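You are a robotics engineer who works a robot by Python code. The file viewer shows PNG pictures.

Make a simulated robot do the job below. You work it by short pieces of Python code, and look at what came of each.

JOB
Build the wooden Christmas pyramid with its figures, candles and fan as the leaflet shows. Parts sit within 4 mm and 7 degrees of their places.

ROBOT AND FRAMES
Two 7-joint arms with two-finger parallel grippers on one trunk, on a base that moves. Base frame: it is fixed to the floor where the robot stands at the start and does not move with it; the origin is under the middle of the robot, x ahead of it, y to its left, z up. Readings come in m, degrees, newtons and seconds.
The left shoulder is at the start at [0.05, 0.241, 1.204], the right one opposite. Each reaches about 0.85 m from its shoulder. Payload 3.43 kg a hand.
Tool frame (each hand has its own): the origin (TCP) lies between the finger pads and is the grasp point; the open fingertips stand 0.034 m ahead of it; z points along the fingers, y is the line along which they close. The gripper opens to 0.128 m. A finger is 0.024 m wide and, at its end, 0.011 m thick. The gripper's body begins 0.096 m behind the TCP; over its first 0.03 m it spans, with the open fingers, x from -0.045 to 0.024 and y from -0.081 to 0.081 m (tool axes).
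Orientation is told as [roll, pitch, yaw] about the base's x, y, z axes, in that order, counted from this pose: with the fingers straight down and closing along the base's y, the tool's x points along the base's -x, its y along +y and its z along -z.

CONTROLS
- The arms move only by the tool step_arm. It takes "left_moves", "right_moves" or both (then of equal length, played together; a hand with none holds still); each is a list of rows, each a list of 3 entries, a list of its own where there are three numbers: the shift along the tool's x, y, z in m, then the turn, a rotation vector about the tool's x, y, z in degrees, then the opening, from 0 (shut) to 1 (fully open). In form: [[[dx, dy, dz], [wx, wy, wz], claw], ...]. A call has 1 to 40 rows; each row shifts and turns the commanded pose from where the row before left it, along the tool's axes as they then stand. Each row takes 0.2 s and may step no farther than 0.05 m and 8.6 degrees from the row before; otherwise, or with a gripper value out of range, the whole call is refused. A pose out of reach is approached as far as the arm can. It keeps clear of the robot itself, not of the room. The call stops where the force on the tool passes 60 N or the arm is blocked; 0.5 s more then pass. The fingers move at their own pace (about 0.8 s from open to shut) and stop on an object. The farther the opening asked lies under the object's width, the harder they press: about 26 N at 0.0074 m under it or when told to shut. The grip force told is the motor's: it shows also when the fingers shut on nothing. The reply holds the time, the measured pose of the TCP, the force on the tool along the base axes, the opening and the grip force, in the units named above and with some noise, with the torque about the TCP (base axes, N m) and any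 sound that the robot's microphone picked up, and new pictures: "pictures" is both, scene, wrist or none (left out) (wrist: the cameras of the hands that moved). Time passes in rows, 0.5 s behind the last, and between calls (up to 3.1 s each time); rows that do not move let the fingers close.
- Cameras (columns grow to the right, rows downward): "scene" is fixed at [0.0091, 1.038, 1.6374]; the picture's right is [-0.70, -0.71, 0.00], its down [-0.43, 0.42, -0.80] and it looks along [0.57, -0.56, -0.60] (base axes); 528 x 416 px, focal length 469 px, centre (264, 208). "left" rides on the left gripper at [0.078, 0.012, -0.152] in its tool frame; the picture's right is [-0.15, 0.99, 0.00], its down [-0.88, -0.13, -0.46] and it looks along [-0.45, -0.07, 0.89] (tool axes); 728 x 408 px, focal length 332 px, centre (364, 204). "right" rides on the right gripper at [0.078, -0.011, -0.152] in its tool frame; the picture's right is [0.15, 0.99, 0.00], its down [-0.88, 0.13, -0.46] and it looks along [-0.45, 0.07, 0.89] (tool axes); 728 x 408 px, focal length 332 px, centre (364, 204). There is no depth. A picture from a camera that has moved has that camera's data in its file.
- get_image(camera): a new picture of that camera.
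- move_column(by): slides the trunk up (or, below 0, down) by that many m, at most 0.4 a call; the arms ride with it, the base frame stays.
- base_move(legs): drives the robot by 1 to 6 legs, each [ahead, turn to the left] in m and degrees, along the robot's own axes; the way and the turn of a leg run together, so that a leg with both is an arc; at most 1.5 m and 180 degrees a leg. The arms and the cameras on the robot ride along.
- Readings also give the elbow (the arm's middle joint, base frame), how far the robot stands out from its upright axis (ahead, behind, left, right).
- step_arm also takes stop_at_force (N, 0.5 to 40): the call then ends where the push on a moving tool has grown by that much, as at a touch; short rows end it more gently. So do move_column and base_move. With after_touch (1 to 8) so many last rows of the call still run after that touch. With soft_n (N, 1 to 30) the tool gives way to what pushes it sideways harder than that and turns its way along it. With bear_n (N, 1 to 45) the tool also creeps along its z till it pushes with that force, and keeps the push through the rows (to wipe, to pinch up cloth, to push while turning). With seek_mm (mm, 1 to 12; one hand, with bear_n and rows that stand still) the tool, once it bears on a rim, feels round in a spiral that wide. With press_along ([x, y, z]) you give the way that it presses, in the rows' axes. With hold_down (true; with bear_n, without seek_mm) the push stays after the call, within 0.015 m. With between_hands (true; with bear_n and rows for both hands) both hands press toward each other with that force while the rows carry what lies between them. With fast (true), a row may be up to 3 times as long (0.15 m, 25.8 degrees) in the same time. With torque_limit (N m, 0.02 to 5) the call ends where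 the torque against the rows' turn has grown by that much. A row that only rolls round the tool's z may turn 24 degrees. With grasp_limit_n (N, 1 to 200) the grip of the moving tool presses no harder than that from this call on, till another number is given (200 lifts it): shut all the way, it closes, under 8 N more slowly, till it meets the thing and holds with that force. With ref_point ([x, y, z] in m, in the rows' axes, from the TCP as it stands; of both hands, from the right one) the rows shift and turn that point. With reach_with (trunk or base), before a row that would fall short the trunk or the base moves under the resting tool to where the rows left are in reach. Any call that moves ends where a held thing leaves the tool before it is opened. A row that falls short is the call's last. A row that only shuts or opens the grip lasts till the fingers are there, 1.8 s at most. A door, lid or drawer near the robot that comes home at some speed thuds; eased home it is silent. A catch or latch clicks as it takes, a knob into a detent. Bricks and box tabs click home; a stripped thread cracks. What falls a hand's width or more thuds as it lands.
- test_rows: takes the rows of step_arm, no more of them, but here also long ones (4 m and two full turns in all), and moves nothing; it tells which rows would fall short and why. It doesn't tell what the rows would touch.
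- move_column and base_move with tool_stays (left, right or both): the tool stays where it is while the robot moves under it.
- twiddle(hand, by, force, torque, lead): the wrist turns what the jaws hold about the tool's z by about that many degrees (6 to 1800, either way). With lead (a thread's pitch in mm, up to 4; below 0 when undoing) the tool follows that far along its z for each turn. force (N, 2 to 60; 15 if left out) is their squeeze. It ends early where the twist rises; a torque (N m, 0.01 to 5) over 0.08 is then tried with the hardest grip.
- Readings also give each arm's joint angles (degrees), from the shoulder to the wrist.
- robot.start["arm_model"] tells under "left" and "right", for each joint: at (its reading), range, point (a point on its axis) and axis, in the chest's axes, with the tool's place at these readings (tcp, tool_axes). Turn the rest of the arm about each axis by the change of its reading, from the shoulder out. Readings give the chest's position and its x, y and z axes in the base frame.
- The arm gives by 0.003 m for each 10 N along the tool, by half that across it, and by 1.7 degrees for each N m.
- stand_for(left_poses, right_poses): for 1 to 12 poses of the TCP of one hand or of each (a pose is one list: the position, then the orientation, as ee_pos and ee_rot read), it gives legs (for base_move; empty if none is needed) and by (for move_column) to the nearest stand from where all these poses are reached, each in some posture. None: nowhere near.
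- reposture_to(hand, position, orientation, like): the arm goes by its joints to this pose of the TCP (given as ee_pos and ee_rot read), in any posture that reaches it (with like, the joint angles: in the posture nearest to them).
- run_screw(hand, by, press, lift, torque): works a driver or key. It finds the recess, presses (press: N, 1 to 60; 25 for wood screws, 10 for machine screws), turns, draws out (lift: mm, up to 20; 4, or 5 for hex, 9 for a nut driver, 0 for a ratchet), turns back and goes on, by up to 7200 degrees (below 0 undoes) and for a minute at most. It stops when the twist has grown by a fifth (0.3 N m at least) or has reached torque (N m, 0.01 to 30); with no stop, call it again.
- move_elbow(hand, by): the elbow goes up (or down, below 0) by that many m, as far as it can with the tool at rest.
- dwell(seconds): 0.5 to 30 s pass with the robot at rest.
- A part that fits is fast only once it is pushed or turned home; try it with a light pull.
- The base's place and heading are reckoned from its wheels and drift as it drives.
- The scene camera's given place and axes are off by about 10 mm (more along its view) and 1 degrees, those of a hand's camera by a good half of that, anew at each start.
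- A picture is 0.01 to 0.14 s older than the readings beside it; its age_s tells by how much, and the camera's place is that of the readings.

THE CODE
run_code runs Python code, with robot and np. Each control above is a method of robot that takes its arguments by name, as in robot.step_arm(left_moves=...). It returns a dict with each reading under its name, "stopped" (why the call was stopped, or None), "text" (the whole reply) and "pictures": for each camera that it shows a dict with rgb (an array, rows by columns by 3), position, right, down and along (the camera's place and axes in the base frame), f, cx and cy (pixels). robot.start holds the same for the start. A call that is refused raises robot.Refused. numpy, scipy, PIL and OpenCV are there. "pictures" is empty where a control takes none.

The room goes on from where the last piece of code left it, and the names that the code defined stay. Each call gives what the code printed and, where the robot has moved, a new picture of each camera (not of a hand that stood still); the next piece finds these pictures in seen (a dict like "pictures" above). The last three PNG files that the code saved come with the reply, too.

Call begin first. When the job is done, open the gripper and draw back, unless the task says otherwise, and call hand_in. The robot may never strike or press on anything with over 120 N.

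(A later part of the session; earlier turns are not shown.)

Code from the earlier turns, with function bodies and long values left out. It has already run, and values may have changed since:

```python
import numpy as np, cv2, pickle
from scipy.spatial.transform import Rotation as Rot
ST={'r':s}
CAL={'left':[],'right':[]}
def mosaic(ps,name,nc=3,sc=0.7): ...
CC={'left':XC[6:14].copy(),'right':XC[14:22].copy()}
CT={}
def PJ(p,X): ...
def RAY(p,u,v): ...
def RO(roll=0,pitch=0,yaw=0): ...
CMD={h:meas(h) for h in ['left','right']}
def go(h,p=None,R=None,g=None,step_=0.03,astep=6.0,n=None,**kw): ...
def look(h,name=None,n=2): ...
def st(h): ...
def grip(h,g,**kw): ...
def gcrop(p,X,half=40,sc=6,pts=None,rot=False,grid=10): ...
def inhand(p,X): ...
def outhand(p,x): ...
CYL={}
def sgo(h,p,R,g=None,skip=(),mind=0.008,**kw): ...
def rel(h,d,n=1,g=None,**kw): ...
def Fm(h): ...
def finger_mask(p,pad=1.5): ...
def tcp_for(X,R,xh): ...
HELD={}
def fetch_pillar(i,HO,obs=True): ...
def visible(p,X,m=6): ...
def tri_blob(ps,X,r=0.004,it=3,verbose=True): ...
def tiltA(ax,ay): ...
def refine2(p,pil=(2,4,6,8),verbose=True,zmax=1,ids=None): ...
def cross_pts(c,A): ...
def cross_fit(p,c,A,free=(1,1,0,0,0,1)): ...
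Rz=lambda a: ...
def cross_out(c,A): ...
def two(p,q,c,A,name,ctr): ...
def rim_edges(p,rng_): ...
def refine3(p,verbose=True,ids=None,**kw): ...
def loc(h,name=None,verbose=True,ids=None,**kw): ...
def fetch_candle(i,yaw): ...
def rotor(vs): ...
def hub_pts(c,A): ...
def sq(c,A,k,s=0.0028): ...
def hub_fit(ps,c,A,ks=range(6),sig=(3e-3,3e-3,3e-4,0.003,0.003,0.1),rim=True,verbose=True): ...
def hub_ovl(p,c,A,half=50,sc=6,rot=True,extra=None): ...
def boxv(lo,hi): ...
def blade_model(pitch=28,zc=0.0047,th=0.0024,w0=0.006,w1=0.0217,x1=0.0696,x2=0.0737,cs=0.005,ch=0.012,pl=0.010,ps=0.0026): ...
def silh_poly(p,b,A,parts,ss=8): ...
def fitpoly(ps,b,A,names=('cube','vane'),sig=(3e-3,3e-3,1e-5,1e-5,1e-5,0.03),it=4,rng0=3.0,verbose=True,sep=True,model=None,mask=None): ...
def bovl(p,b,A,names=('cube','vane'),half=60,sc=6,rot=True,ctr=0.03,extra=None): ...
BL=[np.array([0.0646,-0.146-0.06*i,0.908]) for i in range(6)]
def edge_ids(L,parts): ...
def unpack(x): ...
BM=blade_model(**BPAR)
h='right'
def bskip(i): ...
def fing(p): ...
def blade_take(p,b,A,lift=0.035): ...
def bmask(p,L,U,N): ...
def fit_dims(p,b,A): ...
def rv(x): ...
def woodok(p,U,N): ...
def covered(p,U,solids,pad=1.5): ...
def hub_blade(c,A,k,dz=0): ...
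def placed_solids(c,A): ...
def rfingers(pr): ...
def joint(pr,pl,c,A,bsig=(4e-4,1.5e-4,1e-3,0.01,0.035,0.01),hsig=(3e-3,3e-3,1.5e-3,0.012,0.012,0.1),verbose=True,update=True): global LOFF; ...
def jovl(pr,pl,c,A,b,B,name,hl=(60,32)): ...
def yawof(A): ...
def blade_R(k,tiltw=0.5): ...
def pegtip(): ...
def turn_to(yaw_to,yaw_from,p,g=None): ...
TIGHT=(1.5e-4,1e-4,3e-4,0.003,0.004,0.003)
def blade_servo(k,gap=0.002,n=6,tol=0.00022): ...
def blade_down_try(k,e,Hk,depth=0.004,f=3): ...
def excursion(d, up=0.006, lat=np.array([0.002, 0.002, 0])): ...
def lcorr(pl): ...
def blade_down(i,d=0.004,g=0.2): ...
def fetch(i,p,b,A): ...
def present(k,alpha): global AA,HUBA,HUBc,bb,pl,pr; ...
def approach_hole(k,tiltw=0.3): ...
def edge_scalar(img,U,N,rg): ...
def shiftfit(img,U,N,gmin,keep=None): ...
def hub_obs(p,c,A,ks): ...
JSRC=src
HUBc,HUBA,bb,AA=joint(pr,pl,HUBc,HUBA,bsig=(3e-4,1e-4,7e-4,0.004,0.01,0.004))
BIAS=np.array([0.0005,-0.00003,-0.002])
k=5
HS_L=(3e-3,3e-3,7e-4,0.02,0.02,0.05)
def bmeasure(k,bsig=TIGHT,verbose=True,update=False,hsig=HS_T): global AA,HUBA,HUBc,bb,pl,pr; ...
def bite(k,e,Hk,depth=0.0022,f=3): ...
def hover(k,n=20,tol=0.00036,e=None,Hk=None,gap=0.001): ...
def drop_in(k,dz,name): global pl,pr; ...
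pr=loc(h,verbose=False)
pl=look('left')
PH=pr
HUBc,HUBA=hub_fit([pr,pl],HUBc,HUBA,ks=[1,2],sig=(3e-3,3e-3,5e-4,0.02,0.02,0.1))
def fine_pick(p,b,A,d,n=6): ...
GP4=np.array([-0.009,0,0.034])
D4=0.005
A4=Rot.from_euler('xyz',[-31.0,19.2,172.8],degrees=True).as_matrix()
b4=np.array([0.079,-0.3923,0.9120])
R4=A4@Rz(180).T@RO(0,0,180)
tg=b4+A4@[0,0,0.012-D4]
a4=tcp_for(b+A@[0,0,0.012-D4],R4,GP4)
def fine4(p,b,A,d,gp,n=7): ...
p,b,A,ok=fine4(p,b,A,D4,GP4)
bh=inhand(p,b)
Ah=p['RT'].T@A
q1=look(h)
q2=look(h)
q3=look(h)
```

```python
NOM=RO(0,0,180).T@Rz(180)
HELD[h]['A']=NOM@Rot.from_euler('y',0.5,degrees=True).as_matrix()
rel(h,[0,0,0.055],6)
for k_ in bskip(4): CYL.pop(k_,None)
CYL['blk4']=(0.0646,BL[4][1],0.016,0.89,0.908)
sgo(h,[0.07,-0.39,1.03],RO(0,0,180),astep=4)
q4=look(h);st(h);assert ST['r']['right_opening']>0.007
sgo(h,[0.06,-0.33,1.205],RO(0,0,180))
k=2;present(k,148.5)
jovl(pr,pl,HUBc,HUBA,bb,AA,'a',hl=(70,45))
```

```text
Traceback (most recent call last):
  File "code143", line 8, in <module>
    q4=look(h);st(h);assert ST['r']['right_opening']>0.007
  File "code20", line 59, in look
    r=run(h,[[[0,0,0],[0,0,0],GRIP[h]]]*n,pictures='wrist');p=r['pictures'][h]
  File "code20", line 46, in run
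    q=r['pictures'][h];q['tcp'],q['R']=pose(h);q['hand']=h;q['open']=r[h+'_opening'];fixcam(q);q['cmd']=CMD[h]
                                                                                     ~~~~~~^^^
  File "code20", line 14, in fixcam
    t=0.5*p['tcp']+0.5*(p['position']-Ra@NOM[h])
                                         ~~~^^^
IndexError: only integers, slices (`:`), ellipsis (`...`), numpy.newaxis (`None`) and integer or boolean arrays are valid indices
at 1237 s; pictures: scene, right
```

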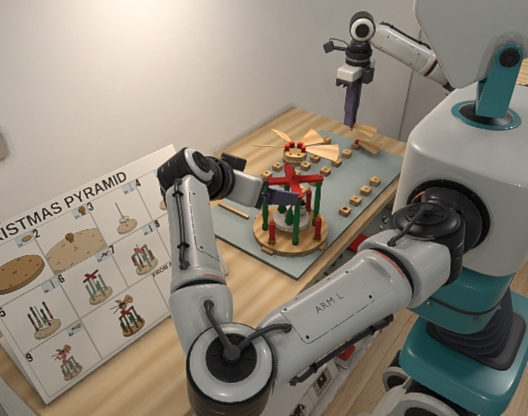

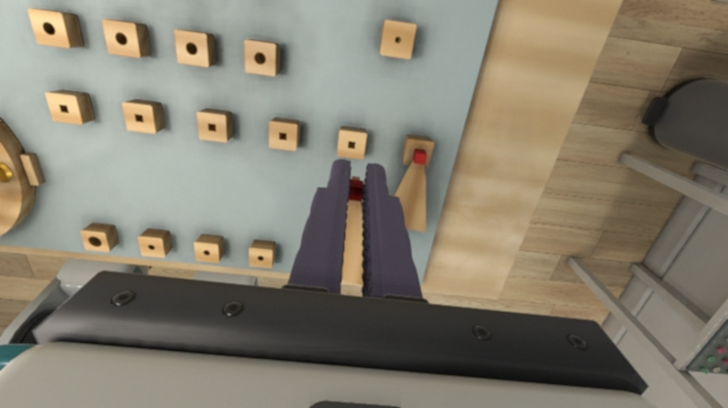

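```python
AH0=RO(0,0,180).T@Rz(180)
NOM={h_:np.mean([p_['R'].T@(p_['position']-p_['tcp']) for p_ in CAL[h_]],0) for h_ in CAL};print(NOM)
print({h_:CT[h_]['t']-CT[h_]['Rn']@CC[h_][:3] for h_ in CT})
print(PH['R'].T@(PH['position']-PH['tcp']),pl['R'].T@(pl['position']-pl['tcp']))
q4=loc(h);st(h);assert ST['r']['right_opening']>0.007
sgo(h,[0.06,-0.33,1.205],RO(0,0,180))
k=2;present(k,148.5)
jovl(pr,pl,HUBc,HUBA,bb,AA,'a',hl=(70,45))
```

```text
{'left': array([ 0.0761,  0.0113, -0.1513]), 'right': array([ 0.0778, -0.0105, -0.1518])}
{'left': array([ 0.0761,  0.0113, -0.1513]), 'right': array([ 0.0778, -0.0105, -0.1518])}
[ 0.0785 -0.01   -0.1507] [ 0.0778  0.0131 -0.1517]
refine3 n 7 21 dt [-0.07 -2.52 -0.05] dR [-0.01  0.01 -0.03] res 0.95 0.08
 at [ 0.0693 -0.3913  1.0292] [  0.37   0.22 179.73]
right T [ 0.0694 -0.3899  1.029 ] rpy [  0.4   0.2 179.7] F [0.2 0.3 0.3] M [0.   0.   0.01] open 0.0089 gf 26.0
 at [-0.0088  0.0018  1.1905] [  0.02  -0.02 148.55]
hub [-0.0002 -0.0027  1.1156] tilt [ 0.9  -2.99] yaw 29.61 [2] n [40, 86, 103, 7] maxres 0.03
 blade inhand mm [-8.33 -0.02 40.02] d [ 0.12  0.01 -0.8 ] [-0.06 -0.15  0.1 ] loff [0.5  0.32 0.82] [-0.    0.01  0.  ] grow [-0.09 -0.01]
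at 1245 s; pictures: scene, right, a.png
```

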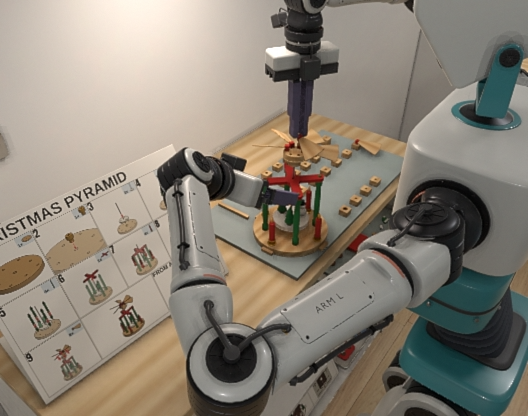

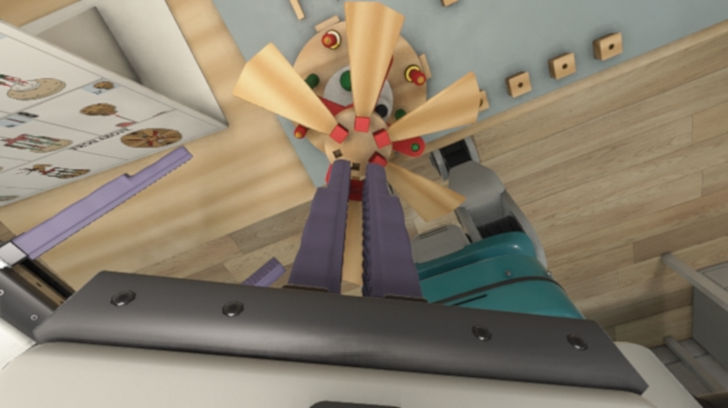

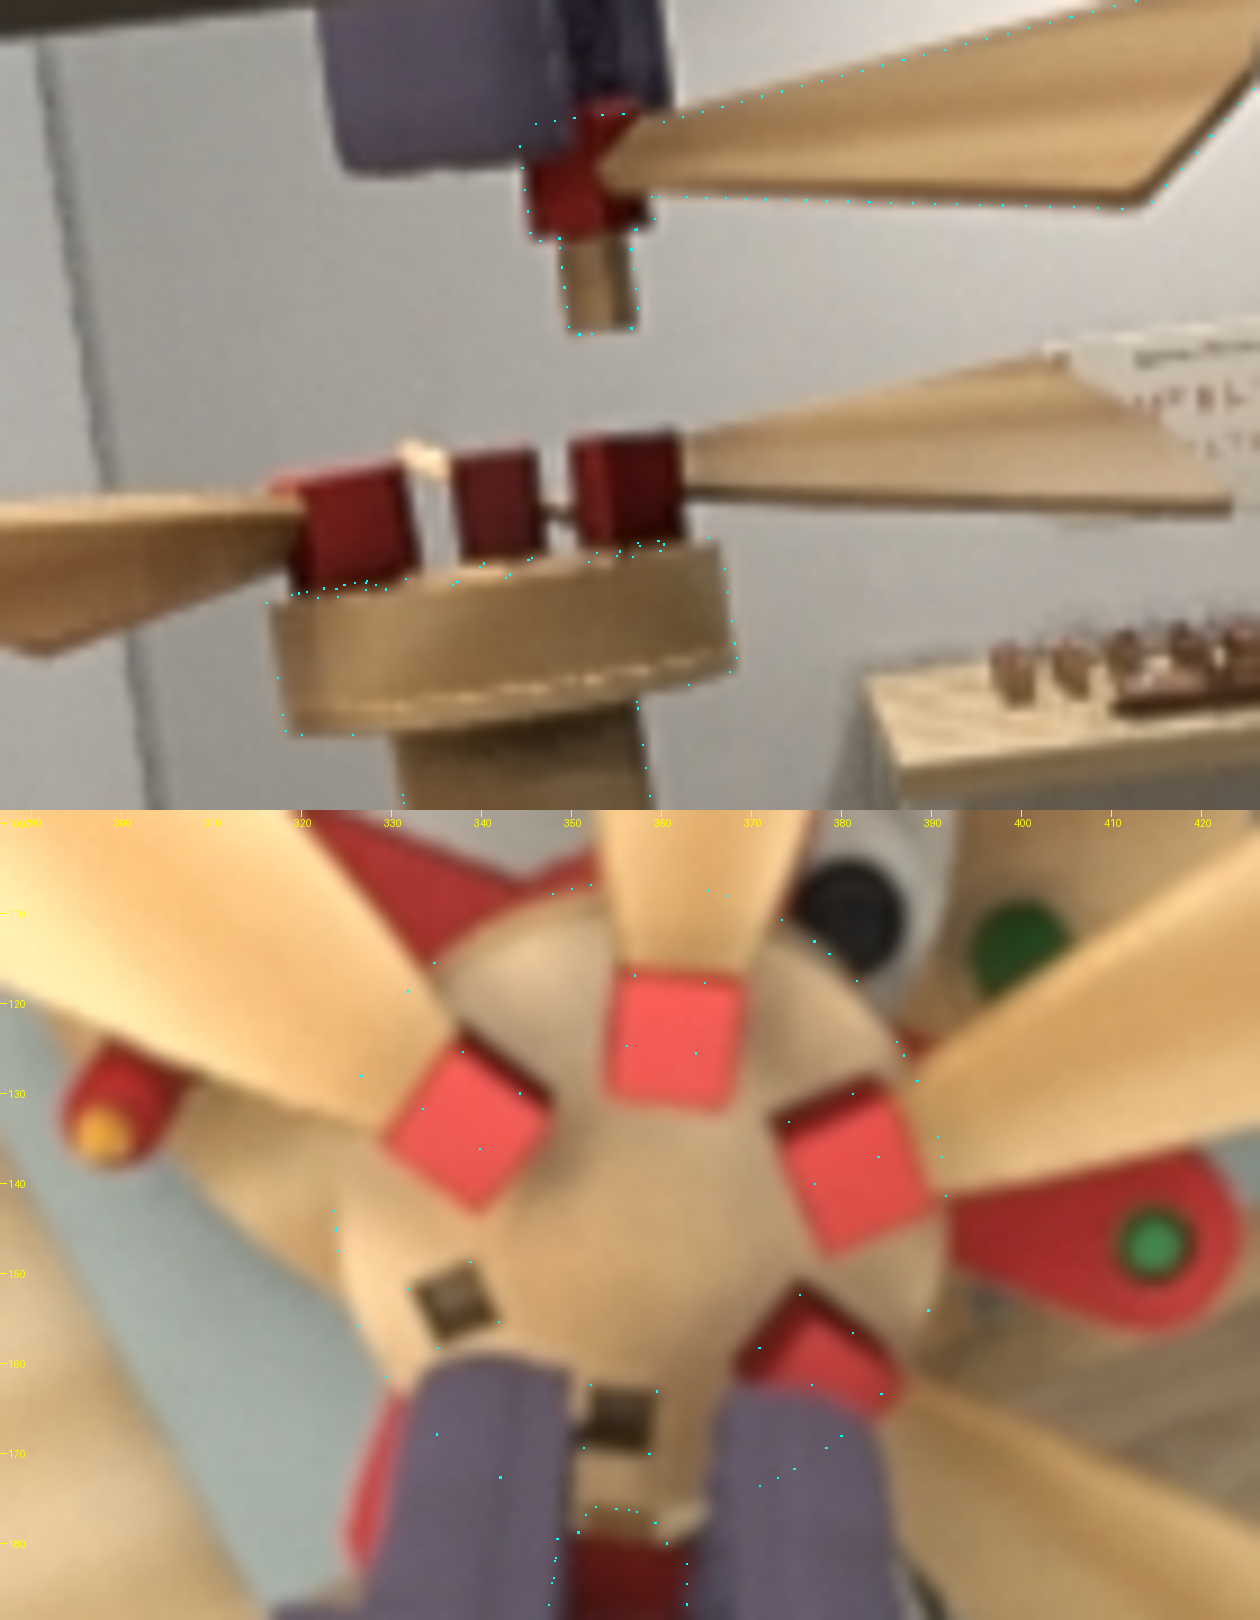

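```python
CLM=np.zeros((6,3));CREG=[]
def cube_u(p,c,A,k,off=np.zeros(3)):
    if 'red' not in p:
        f=p['rgb'].astype(np.float32);p['red']=-(f[...,0]-f[...,1])/(f[...,0]+f[...,1]+10)
    b_,B_=hub_blade(c,A,k);b_=b_+A@off
    L,U,N=silh_poly(p,b_,B_,[BM['cube']]);m=~((L[:,0]>0.004)&(L[:,2]<0.0115));L,U,N=L[m],U[m],N[m]
    if ((L[:,0]>0.004)&(np.abs(L[:,1])<0.003)).sum()<2:
        U2=PJ(p,b_+np.array([[0.00476,y,0.012] for y in np.linspace(-0.0035,0.0035,9)])@B_.T);d=U2[-1]-U2[0];n=np.array([d[1],-d[0]])/np.linalg.norm(d);n*=np.sign(n@(U2[4]-U.mean(0)))
        U=np.r_[U,U2];N=np.r_[N,np.tile(n,(9,1))]
    fm=finger_mask(p,1.5);ui=np.round(U+N).astype(int);keep=~fm[ui[:,1],ui[:,0]]
    if keep.mean()<0.7: return None
    r=shiftfit(p['red'],U,N,0.02,keep)
    if r is None or r[2]>0.35: return None
    return PJ(p,b_+B_@[0,0,0.009])+r[0],r
def register(p,c,A,ks):
    CREG.clear()
    for k_ in ks:
        r=cube_u(p,c,A,k_)
        if r is None: print('no cube',k_);continue
        o,d=RAY(p,*r[0]);X=o+d*((0.009-(o-c)@A[:,2])/(d@A[:,2]));CLM[k_]=(X-c)@A;CREG.append(k_);print('cube',k_,r[1])
def cube_obs(p,c,A):
    out=[]
    for k_ in CREG:
        r=cube_u(p,c,A,k_)
        if r is not None: out.append((p,10+k_,r[0]))
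    return out
src=JSRC.replace("obs=hub_obs(pr,c1,A1,ks);","obs=hub_obs(pr,c1,A1,ks)+cube_obs(pr,c1,A1);").replace("Y=hub_pts(c2,A2);","Y=np.r_[hub_pts(c2,A2),np.zeros((4,3)),c2+CLM@A2.T];")
exec(src);JSRC=src
def register_here(ks,n=3):
    global HUBc,HUBA,bb,AA,pr,pl
    CREG.clear();acc=[]
    for i in range(n):
        CREG.clear();pr=loc(h,verbose=False);pl=look('left')
        HUBc,HUBA,bb,AA=joint(pr,pl,HUBc,HUBA,bsig=TIGHT,hsig=(3e-3,3e-3,7e-4,0.005,0.005,0.01),update=False)
        register(pr,HUBc,HUBA,ks);acc.append((CLM.copy(),list(CREG)))
    good=[k_ for k_ in ks if all(k_ in a[1] for a in acc)];CLM[:]=np.mean([a[0] for a in acc],0);CREG[:]=good
    print(good,(np.std([a[0] for a in acc],0)[good]*1e3).round(2))
rel(h,[0,0,0.004],2)
register_here([4,5,0])
e,ang,Hk=approach_hole(k,0.8)
jovl(pr,pl,HUBc,HUBA,bb,AA,'b',hl=(60,40))
```

```text
at [-0.0084  0.0021  1.1953] [  0.08  -0.07 148.59]
hub [ 0.     -0.0027  1.1156] tilt [ 0.93 -2.93] yaw 29.33 [1, 2] n [37, 89, 98, 6] maxres 0.05
 blade inhand mm [-8.38 -0.01 40.15] d [ 0.04  0.01 -0.13] [-0.03  0.05  0.01] loff [0.77 0.53 0.76] [0.   0.01 0.  ] grow [-0.08  0.  ]
cube 4 (array([0.5816, 0.649 ]), np.float64(-0.054059536829173034), np.float64(0.15355540812015533))
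cube 5 (array([ 0.3312, -0.0657]), np.float64(0.18182650235560577), np.float64(0.10094922322584138))
cube 0 (array([ 0.1111, -0.1581]), np.float64(0.2033471636392545), np.float64(0.1125597395002842))
 at [-0.0084  0.002   1.1952] [  0.08  -0.08 148.58]
hub [-0.     -0.0027  1.1155] tilt [ 1.03 -2.87] yaw 29.25 [1, 2] n [36, 93, 98, 6] maxres 0.09
 blade inhand mm [-8.4  0.  40.1] d [ 0.06  0.02 -0.08] [-0.03  0.04  0.01] loff [0.69 0.53 0.68] [0.   0.02 0.  ] grow [-0.07  0.01]
cube 4 (array([0.524 , 0.5754]), np.float64(-0.030037720771632314), np.float64(0.1254121653310969))
cube 5 (array([ 0.32  , -0.0874]), np.float64(0.19971698945911928), np.float64(0.09179880021616127))
cube 0 (array([ 0.0319, -0.15  ]), np.float64(0.16413711886697258), np.float64(0.20486876929317105))
 at [-0.0084  0.002   1.1951] [  0.08  -0.07 148.58]
hub [ 0.     -0.0027  1.1155] tilt [ 1.02 -2.81] yaw 29.34 [1, 2] n [37, 91, 98, 7] maxres 0.04
 blade inhand mm [-8.39  0.   40.12] d [ 0.06  0.02 -0.1 ] [-0.03  0.04  0.01] loff [0.73 0.4  0.62] [0.   0.02 0.  ] grow [-0.06  0.01]
cube 4 (array([0.526 , 0.5482]), np.float64(0.042061160206083234), np.float64(0.14495836746644558))
cube 5 (array([ 0.362 , -0.1232]), np.float64(0.20511948590578374), np.float64(0.12967092929901153))
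cube 0 (array([ 0.1575, -0.2862]), np.float64(0.2409390647141113), np.float64(0.12323964689593486))
[4, 5, 0] [[0.03 0.01 0.  ]
 [0.01 0.02 0.  ]
 [0.02 0.06 0.  ]]
 at [-0.0064 -0.0007  1.1716] [ -1.69  -1.88 149.16]
hub [-0.0004 -0.0029  1.1152] tilt [ 0.99 -2.81] yaw 29.33 [14, 15, 10] n [29, 87, 118, 5] maxres 0.26
 blade inhand mm [-8.47  0.01 39.98] d [0.14 0.03 0.04] [ 0.16 -0.04  0.06] loff [0.39 0.01 0.32] [ 0.01  0.   -0.01] grow [0.05 0.06]
  tip rel hole (rad,tan,up) mm [-0.48 -0.57  5.81] ang [ 0.33  0.73 -0.04]
at 1251 s; pictures: scene, right, b.png
```

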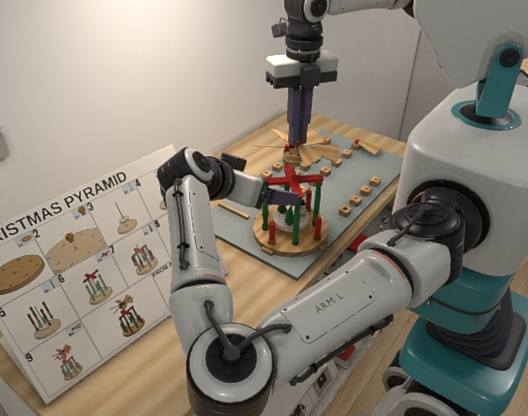

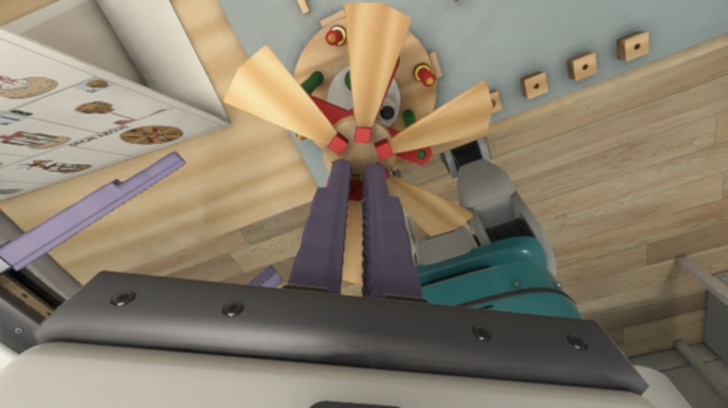

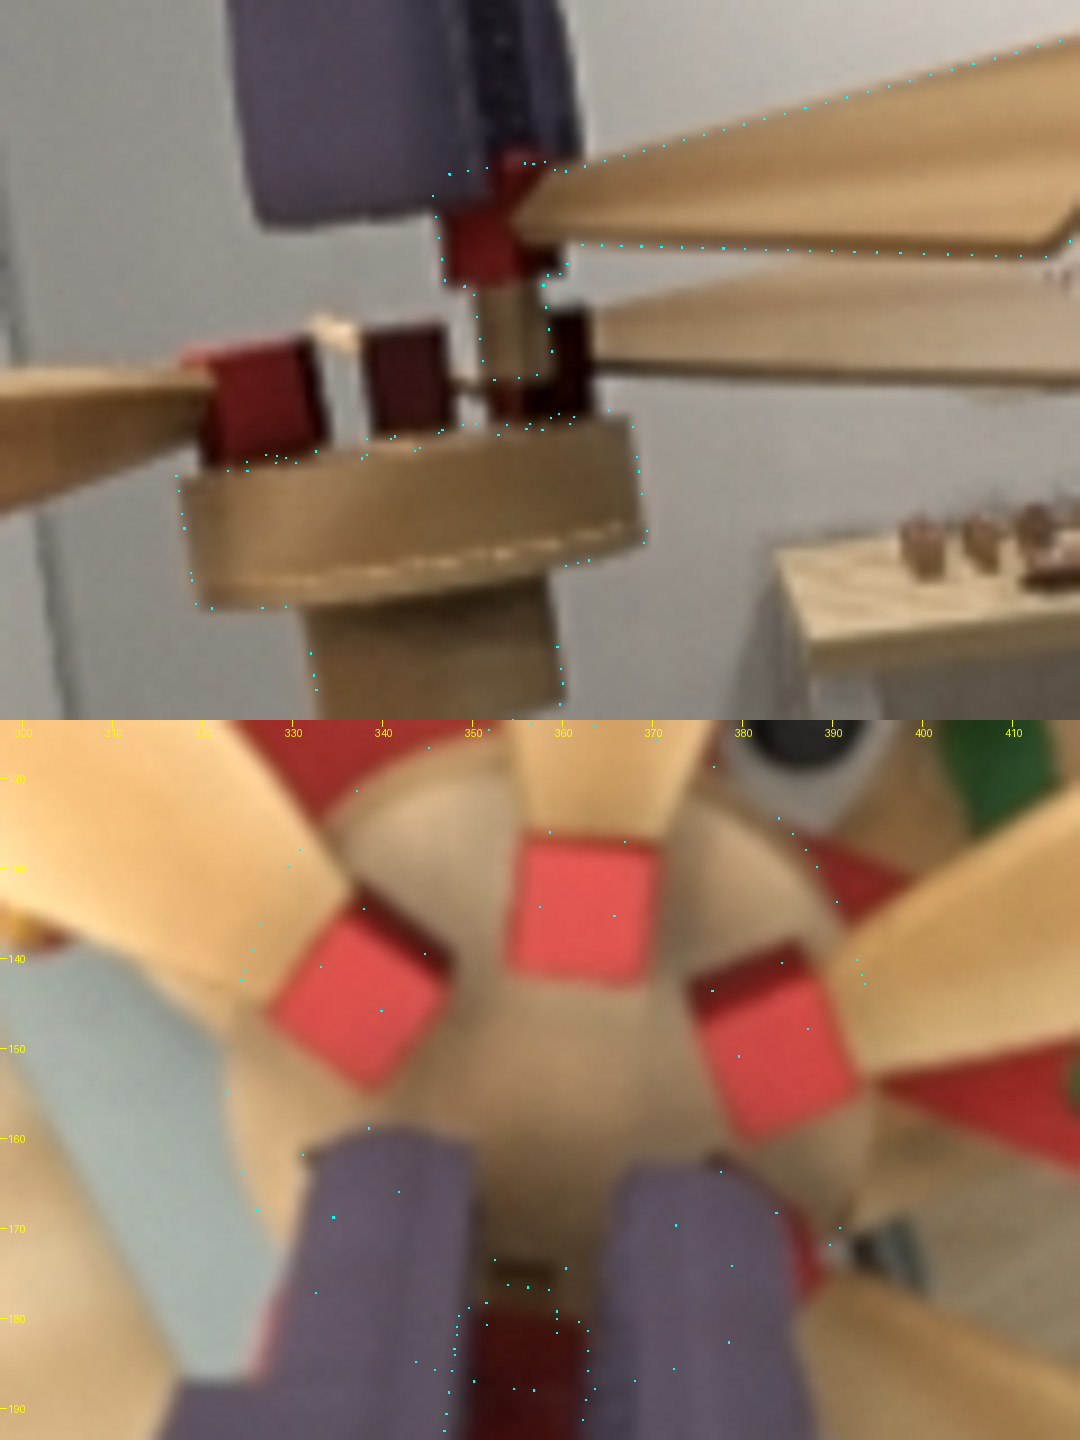

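```python
def hover(k,n=20,tol=0.00038,e=None,Hk=None,gap=0.001):
    down=False
    for i in range(n):
        if e is None or i>0: e,ang,Hk=bmeasure(k,verbose=False)
        lat=max(abs(e[0]),abs(e[1]))
        if e[2]<-0.0008 or (down and lat<tol and e[2]<0.0019): return True,e,Hk
        if i==n-1: break
        d=-e*np.where(np.abs(e)<0.0012,0.35,0.7)
        if e[2]>0.0045: d[2]=0.0028-e[2];down=True
        elif e[2]>0.0019: d[2]=gap-e[2];down=True
        else: d[2]=0.0028-e[2];down=False
        rel(h,Hk@d,2)
    return False,e,Hk
ok,e,Hk=hover(k,e=e,Hk=Hk)
if ok: ok,e,Hk=bite(k,e,Hk,depth=0.003)
print(ok)
jovl(pr,pl,HUBc,HUBA,bb,AA,'c',hl=(60,40))
```

```text
at [-0.0064 -0.0009  1.1688] [ -1.65  -1.89 149.18]
  tip rel hole (rad,tan,up) mm [-0.66 -0.23  3.17] ang [0.33 0.75 0.01]
 at [-0.0062 -0.0008  1.1662] [ -1.64  -1.91 149.18]
  tip rel hole (rad,tan,up) mm [-0.69 -0.06  0.75] ang [ 0.24  0.75 -0.  ]
 at [-0.0079 -0.0008  1.1686] [ -1.7   -1.87 149.18]
  tip rel hole (rad,tan,up) mm [0.61 0.36 2.68] ang [ 0.19  0.77 -0.  ]
 at [-0.0077 -0.0009  1.1674] [ -1.69  -1.91 149.19]
  tip rel hole (rad,tan,up) mm [0.56 0.43 1.73] ang [0.18 0.76 0.03]
 at [-0.0069 -0.0001  1.1672] [ -1.65  -1.9  149.19]
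  tip rel hole (rad,tan,up) mm [ 0.13 -0.5   1.73] ang [0.22 0.75 0.03]
 at [-0.0071 -0.0003  1.1685] [ -1.71  -1.87 149.19]
  tip rel hole (rad,tan,up) mm [ 1.06 -0.44  3.44] ang [0.19 0.67 0.02]
 at [-0.0068 -0.0013  1.1668] [ -1.67  -1.88 149.18]
  tip rel hole (rad,tan,up) mm [-0.65  0.64  1.1 ] ang [0.18 0.69 0.02]
 at [-0.0066 -0.0014  1.1684] [ -1.67  -1.9  149.18]
  tip rel hole (rad,tan,up) mm [-0.76  0.55  2.59] ang [0.19 0.68 0.05]
 at [-0.0066 -0.0017  1.1673] [ -1.69  -1.92 149.17]
  tip rel hole (rad,tan,up) mm [-0.78  0.68  1.57] ang [0.13 0.63 0.04]
 at [-0.0066 -0.0008  1.1683] [ -1.69  -1.87 149.18]
  tip rel hole (rad,tan,up) mm [-0.68 -0.18  2.66] ang [0.18 0.63 0.08]
 at [-0.0073  0.0003  1.1662] [ -1.68  -1.91 149.19]
  tip rel hole (rad,tan,up) mm [ 0.56 -0.62  0.63] ang [0.16 0.63 0.12]
 at [-0.0072 -0.0009  1.1677] [ -1.7   -1.86 149.18]
  tip rel hole (rad,tan,up) mm [-0.    0.09  2.06] ang [0.15 0.64 0.06]
 at [-0.0071 -0.0011  1.1674] [ -1.73  -1.92 149.14]
  tip rel hole (rad,tan,up) mm [-0.02  0.22  1.43] ang [0.08 0.58 0.03]
F [ 0.4  0.2 -0.8]
 at [-0.0074 -0.0006  1.1631] [ -1.7   -1.88 149.17]
hub [-0.0004 -0.0031  1.1155] tilt [ 0.79 -2.05] yaw 29.25 [14, 15, 10] n [25, 87, 74, 1] maxres 1.15
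 blade inhand mm [-8.52  0.   39.82] d [0.18 0.02 0.2 ] [0.03 0.15 0.08] loff [ 0.41 -0.09  0.47] [ 0.01  0.   -0.01] grow [-0.03  0.06]
  tip rel hole (rad,tan,up) mm [ 0.21  0.05 -2.69] ang [-0.37  0.35  0.06]
True
at 1276 s; pictures: scene, right, c.png
```

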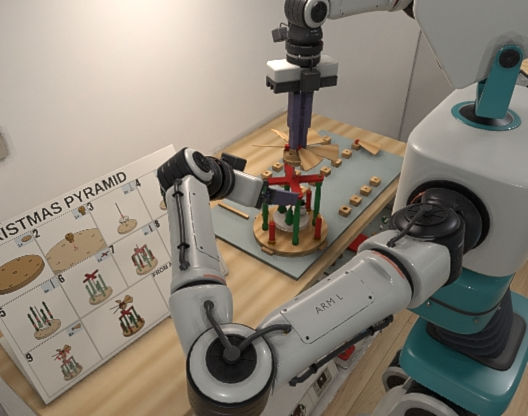

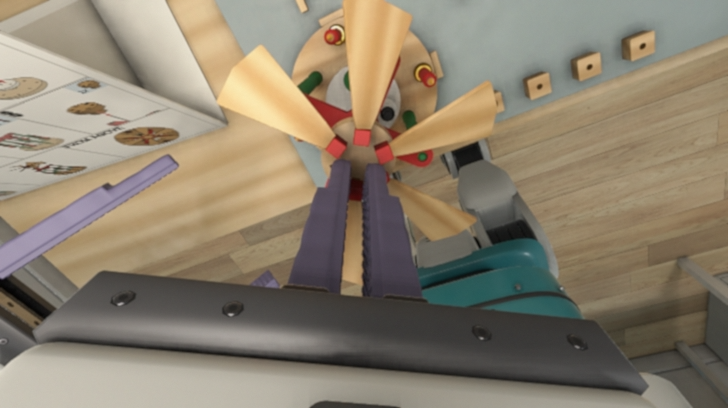

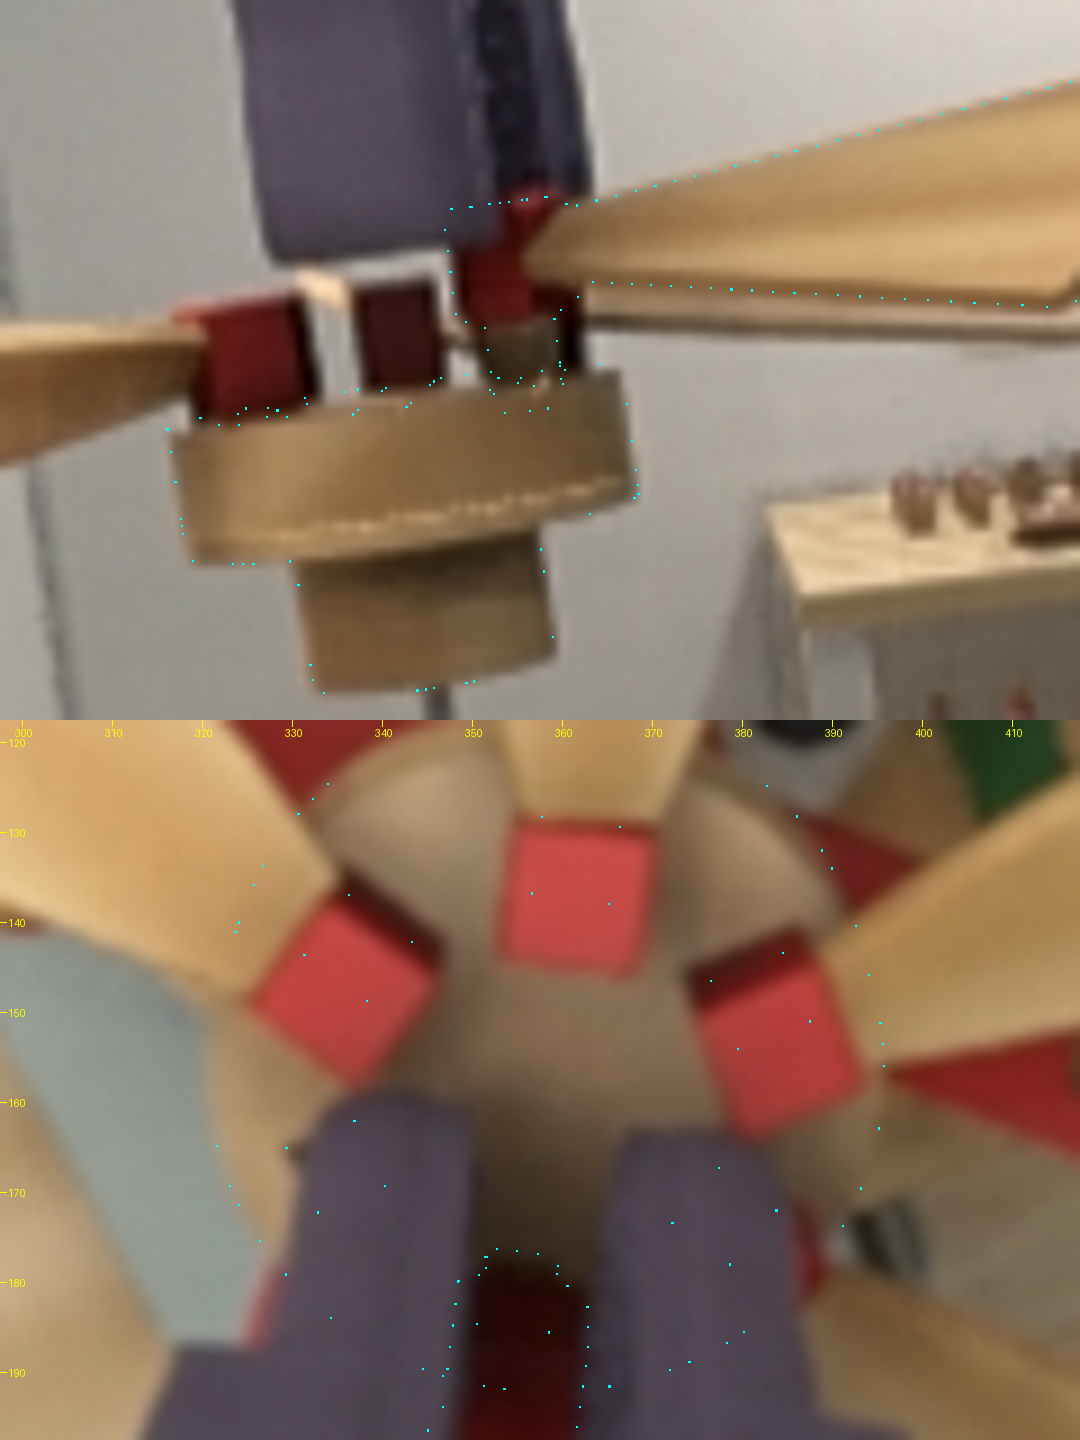

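```python
rel(h,-Hk[:,2]*0.0022,3,stop_at_force=3)
e,ang,Hk=bmeasure(k,hsig=HS_L)
assert e[2]<-0.004
drop_in(k,0.0006 if e[2]>-0.0045 else 0,'a')
```

```text
at [-0.0075 -0.0004  1.1611] [ -1.69  -1.91 149.2 ]
hub [-0.0003 -0.003   1.1154] tilt [ 0.84 -2.09] yaw 29.49 [14, 15, 10] n [28, 96, 73, 6] maxres 1.09
 blade inhand mm [-8.31  0.01 40.07] d [-0.03  0.02 -0.05] [0.04 0.16 0.1 ] loff [ 0.4  -0.16  0.3 ] [ 0.01  0.   -0.01] grow [0.11 0.08]
  tip rel hole (rad,tan,up) mm [ 0.16 -0.07 -4.88] ang [-0.34  0.4  -0.12]
[-0.1  0.4  0.3]
right T [-0.0065 -0.0001  1.1599] rpy [ -1.8  -1.9 149.1] F [-0.7 -1.1  0.5] M [ 0.03 -0.03  0.01] open 0.0139 gf 0.0
at 1281 s; pictures: scene, right, a.png
```

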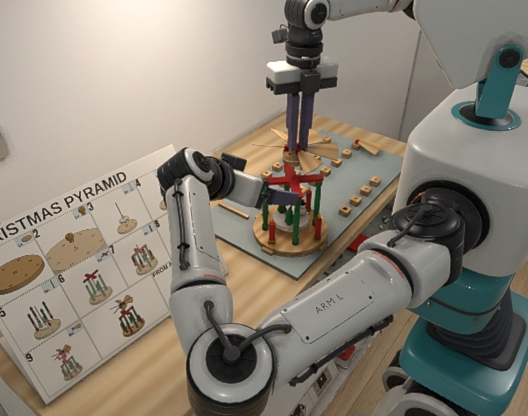

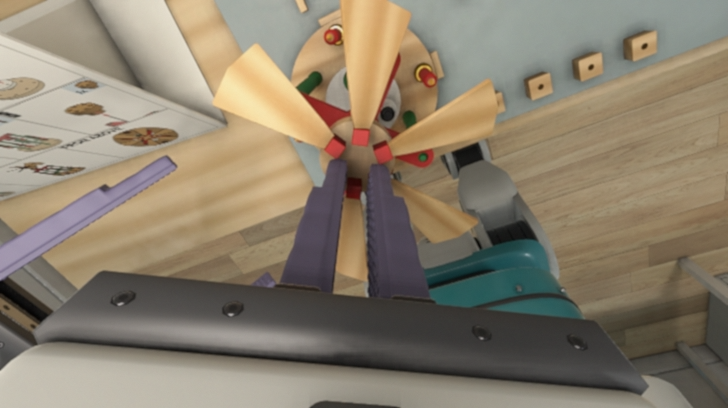

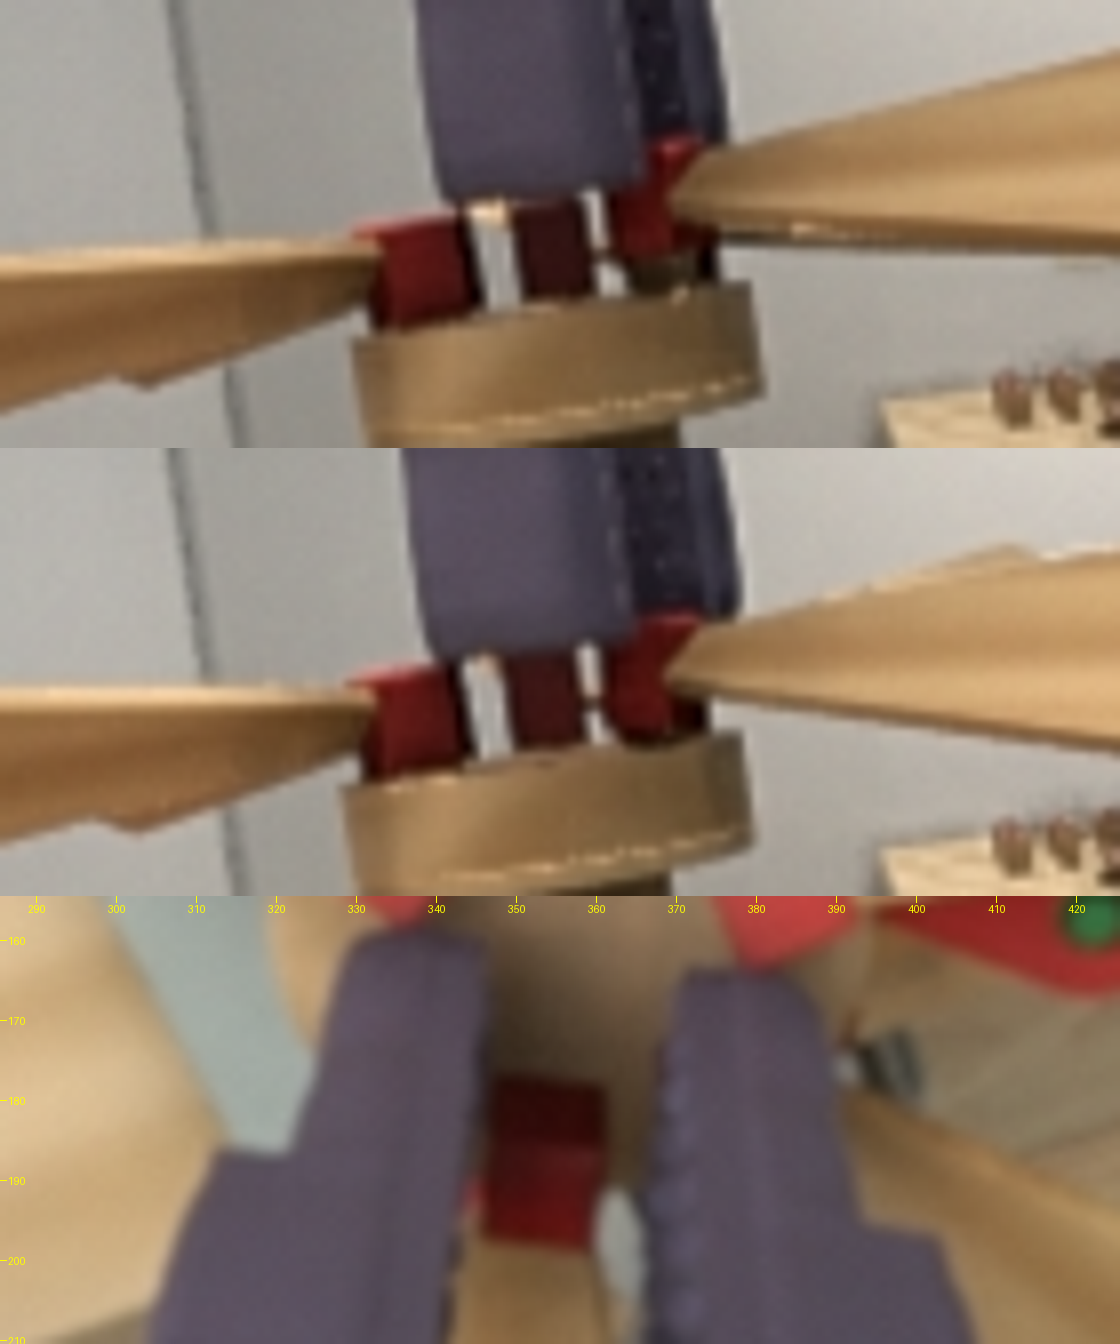

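```python
rel(h,[0,0,0.012],4)
INHUB=[3,0,4,5,2];CREG.clear()
pl=look('left');pr=loc(h,verbose=False)
mosaic([gcrop(pl,HUBc+[0,0,0.004],(80,30),8,rot=True),gcrop(pr,HUBc,(80,60),8)[:480],gcrop(pr,HUBc,(80,60),8)[480:]],'b',nc=1,sc=1)
```

```text
at [-0.007  -0.0008  1.1734] [ -1.74  -1.92 149.19]
at 1283 s; pictures: scene, right, b.png
```

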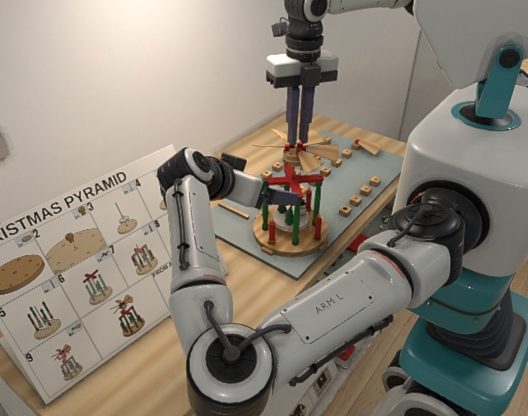

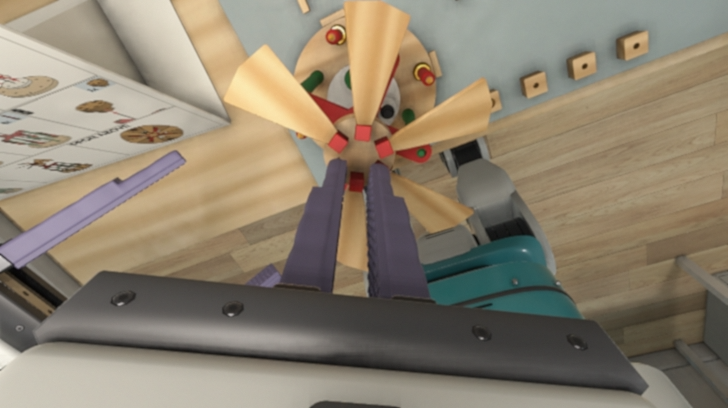

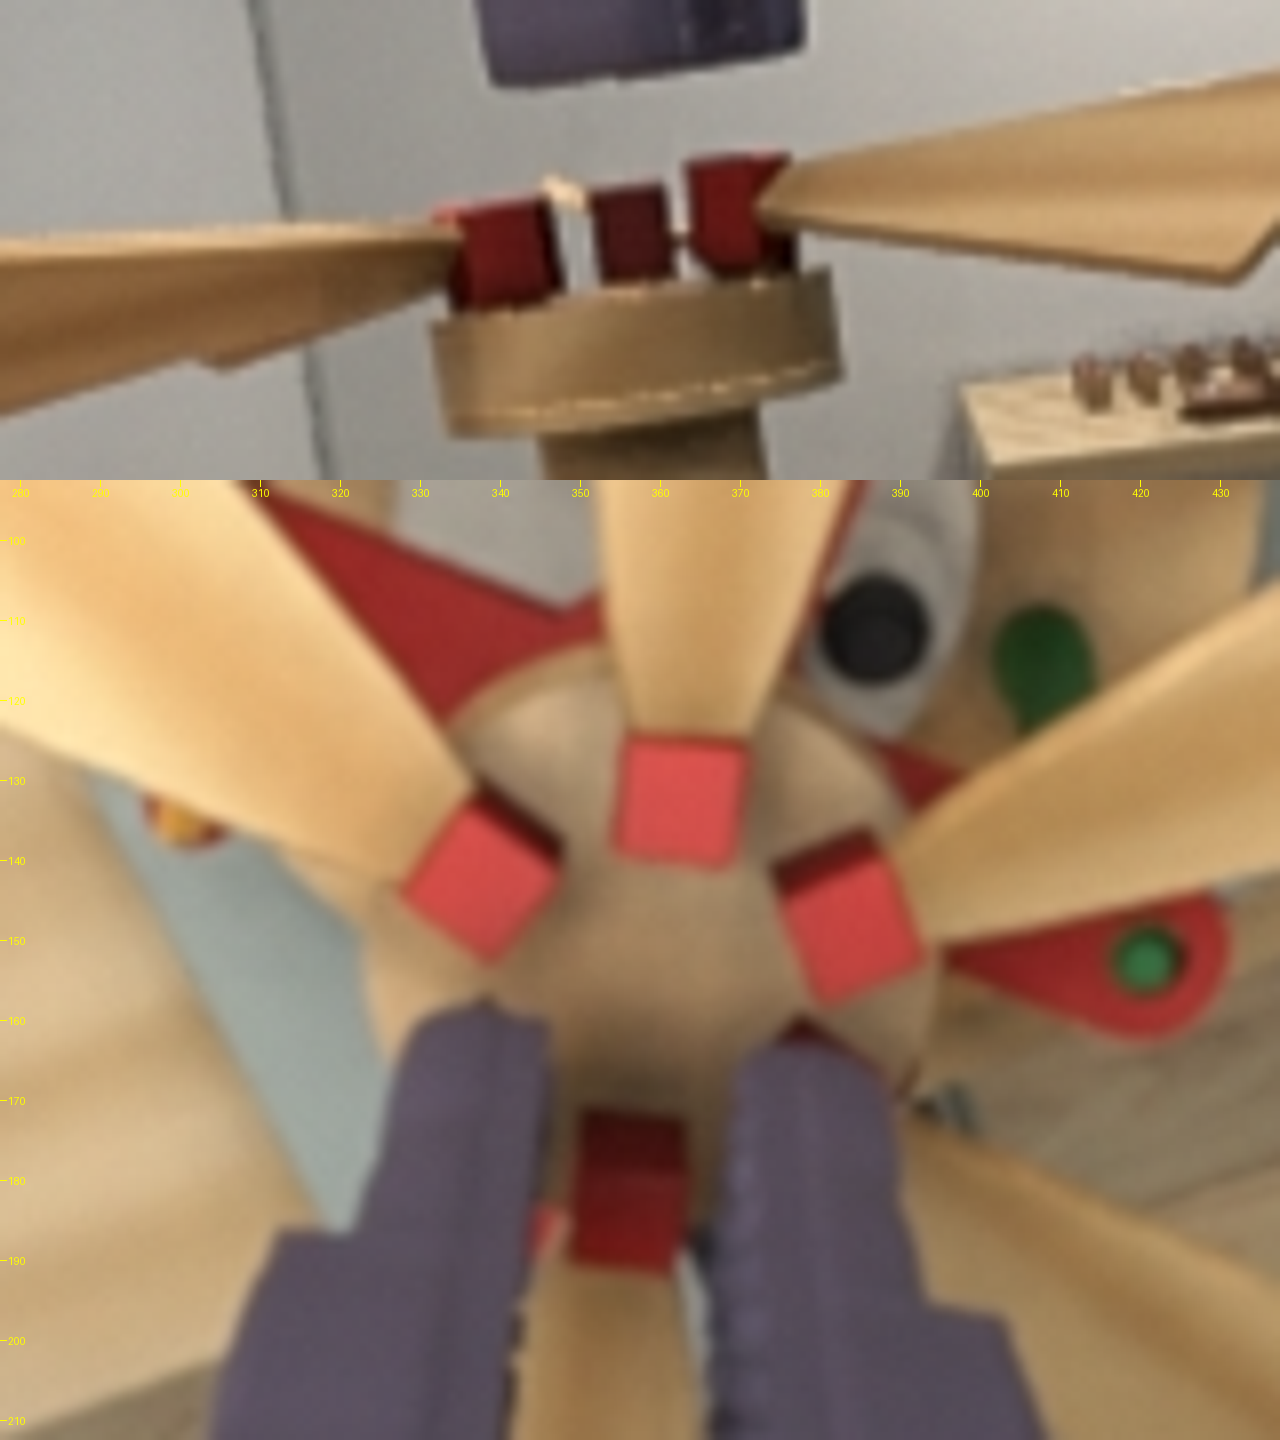

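```python
go(h,CMD[h][0]+[0,0.0005,0.001],RO(0,0,149.2))
grip(h,0.0)
rel(h,[0,0,-0.008],4,stop_at_force=4)
pl=look('left');v1=gcrop(pl,HUBc+[0,0,0.004],(80,30),8,rot=True)
rel(h,[0,0,-0.0065],7,stop_at_force=3);print(Fm(h).round(1));st(h)
pl=look('left');v2=gcrop(pl,HUBc+[0,0,0.004],(80,30),8,rot=True)
rel(h,[0,0,0.010],4)
pl=look('left');v3=gcrop(pl,HUBc+[0,0,0.004],(80,30),8,rot=True)
mosaic([v1,v2,v3],'c',nc=1,sc=1)
```

```text
[-0.  -0.1  1.2]
right T [-0.0057  0.0002  1.1589] rpy [ -0.1  -0.2 149.1] F [-0.  -0.1  1.2] M [-0.01 -0.04  0.  ] open 0.0 gf 20.3
at 1291 s; pictures: scene, right, c.png
```

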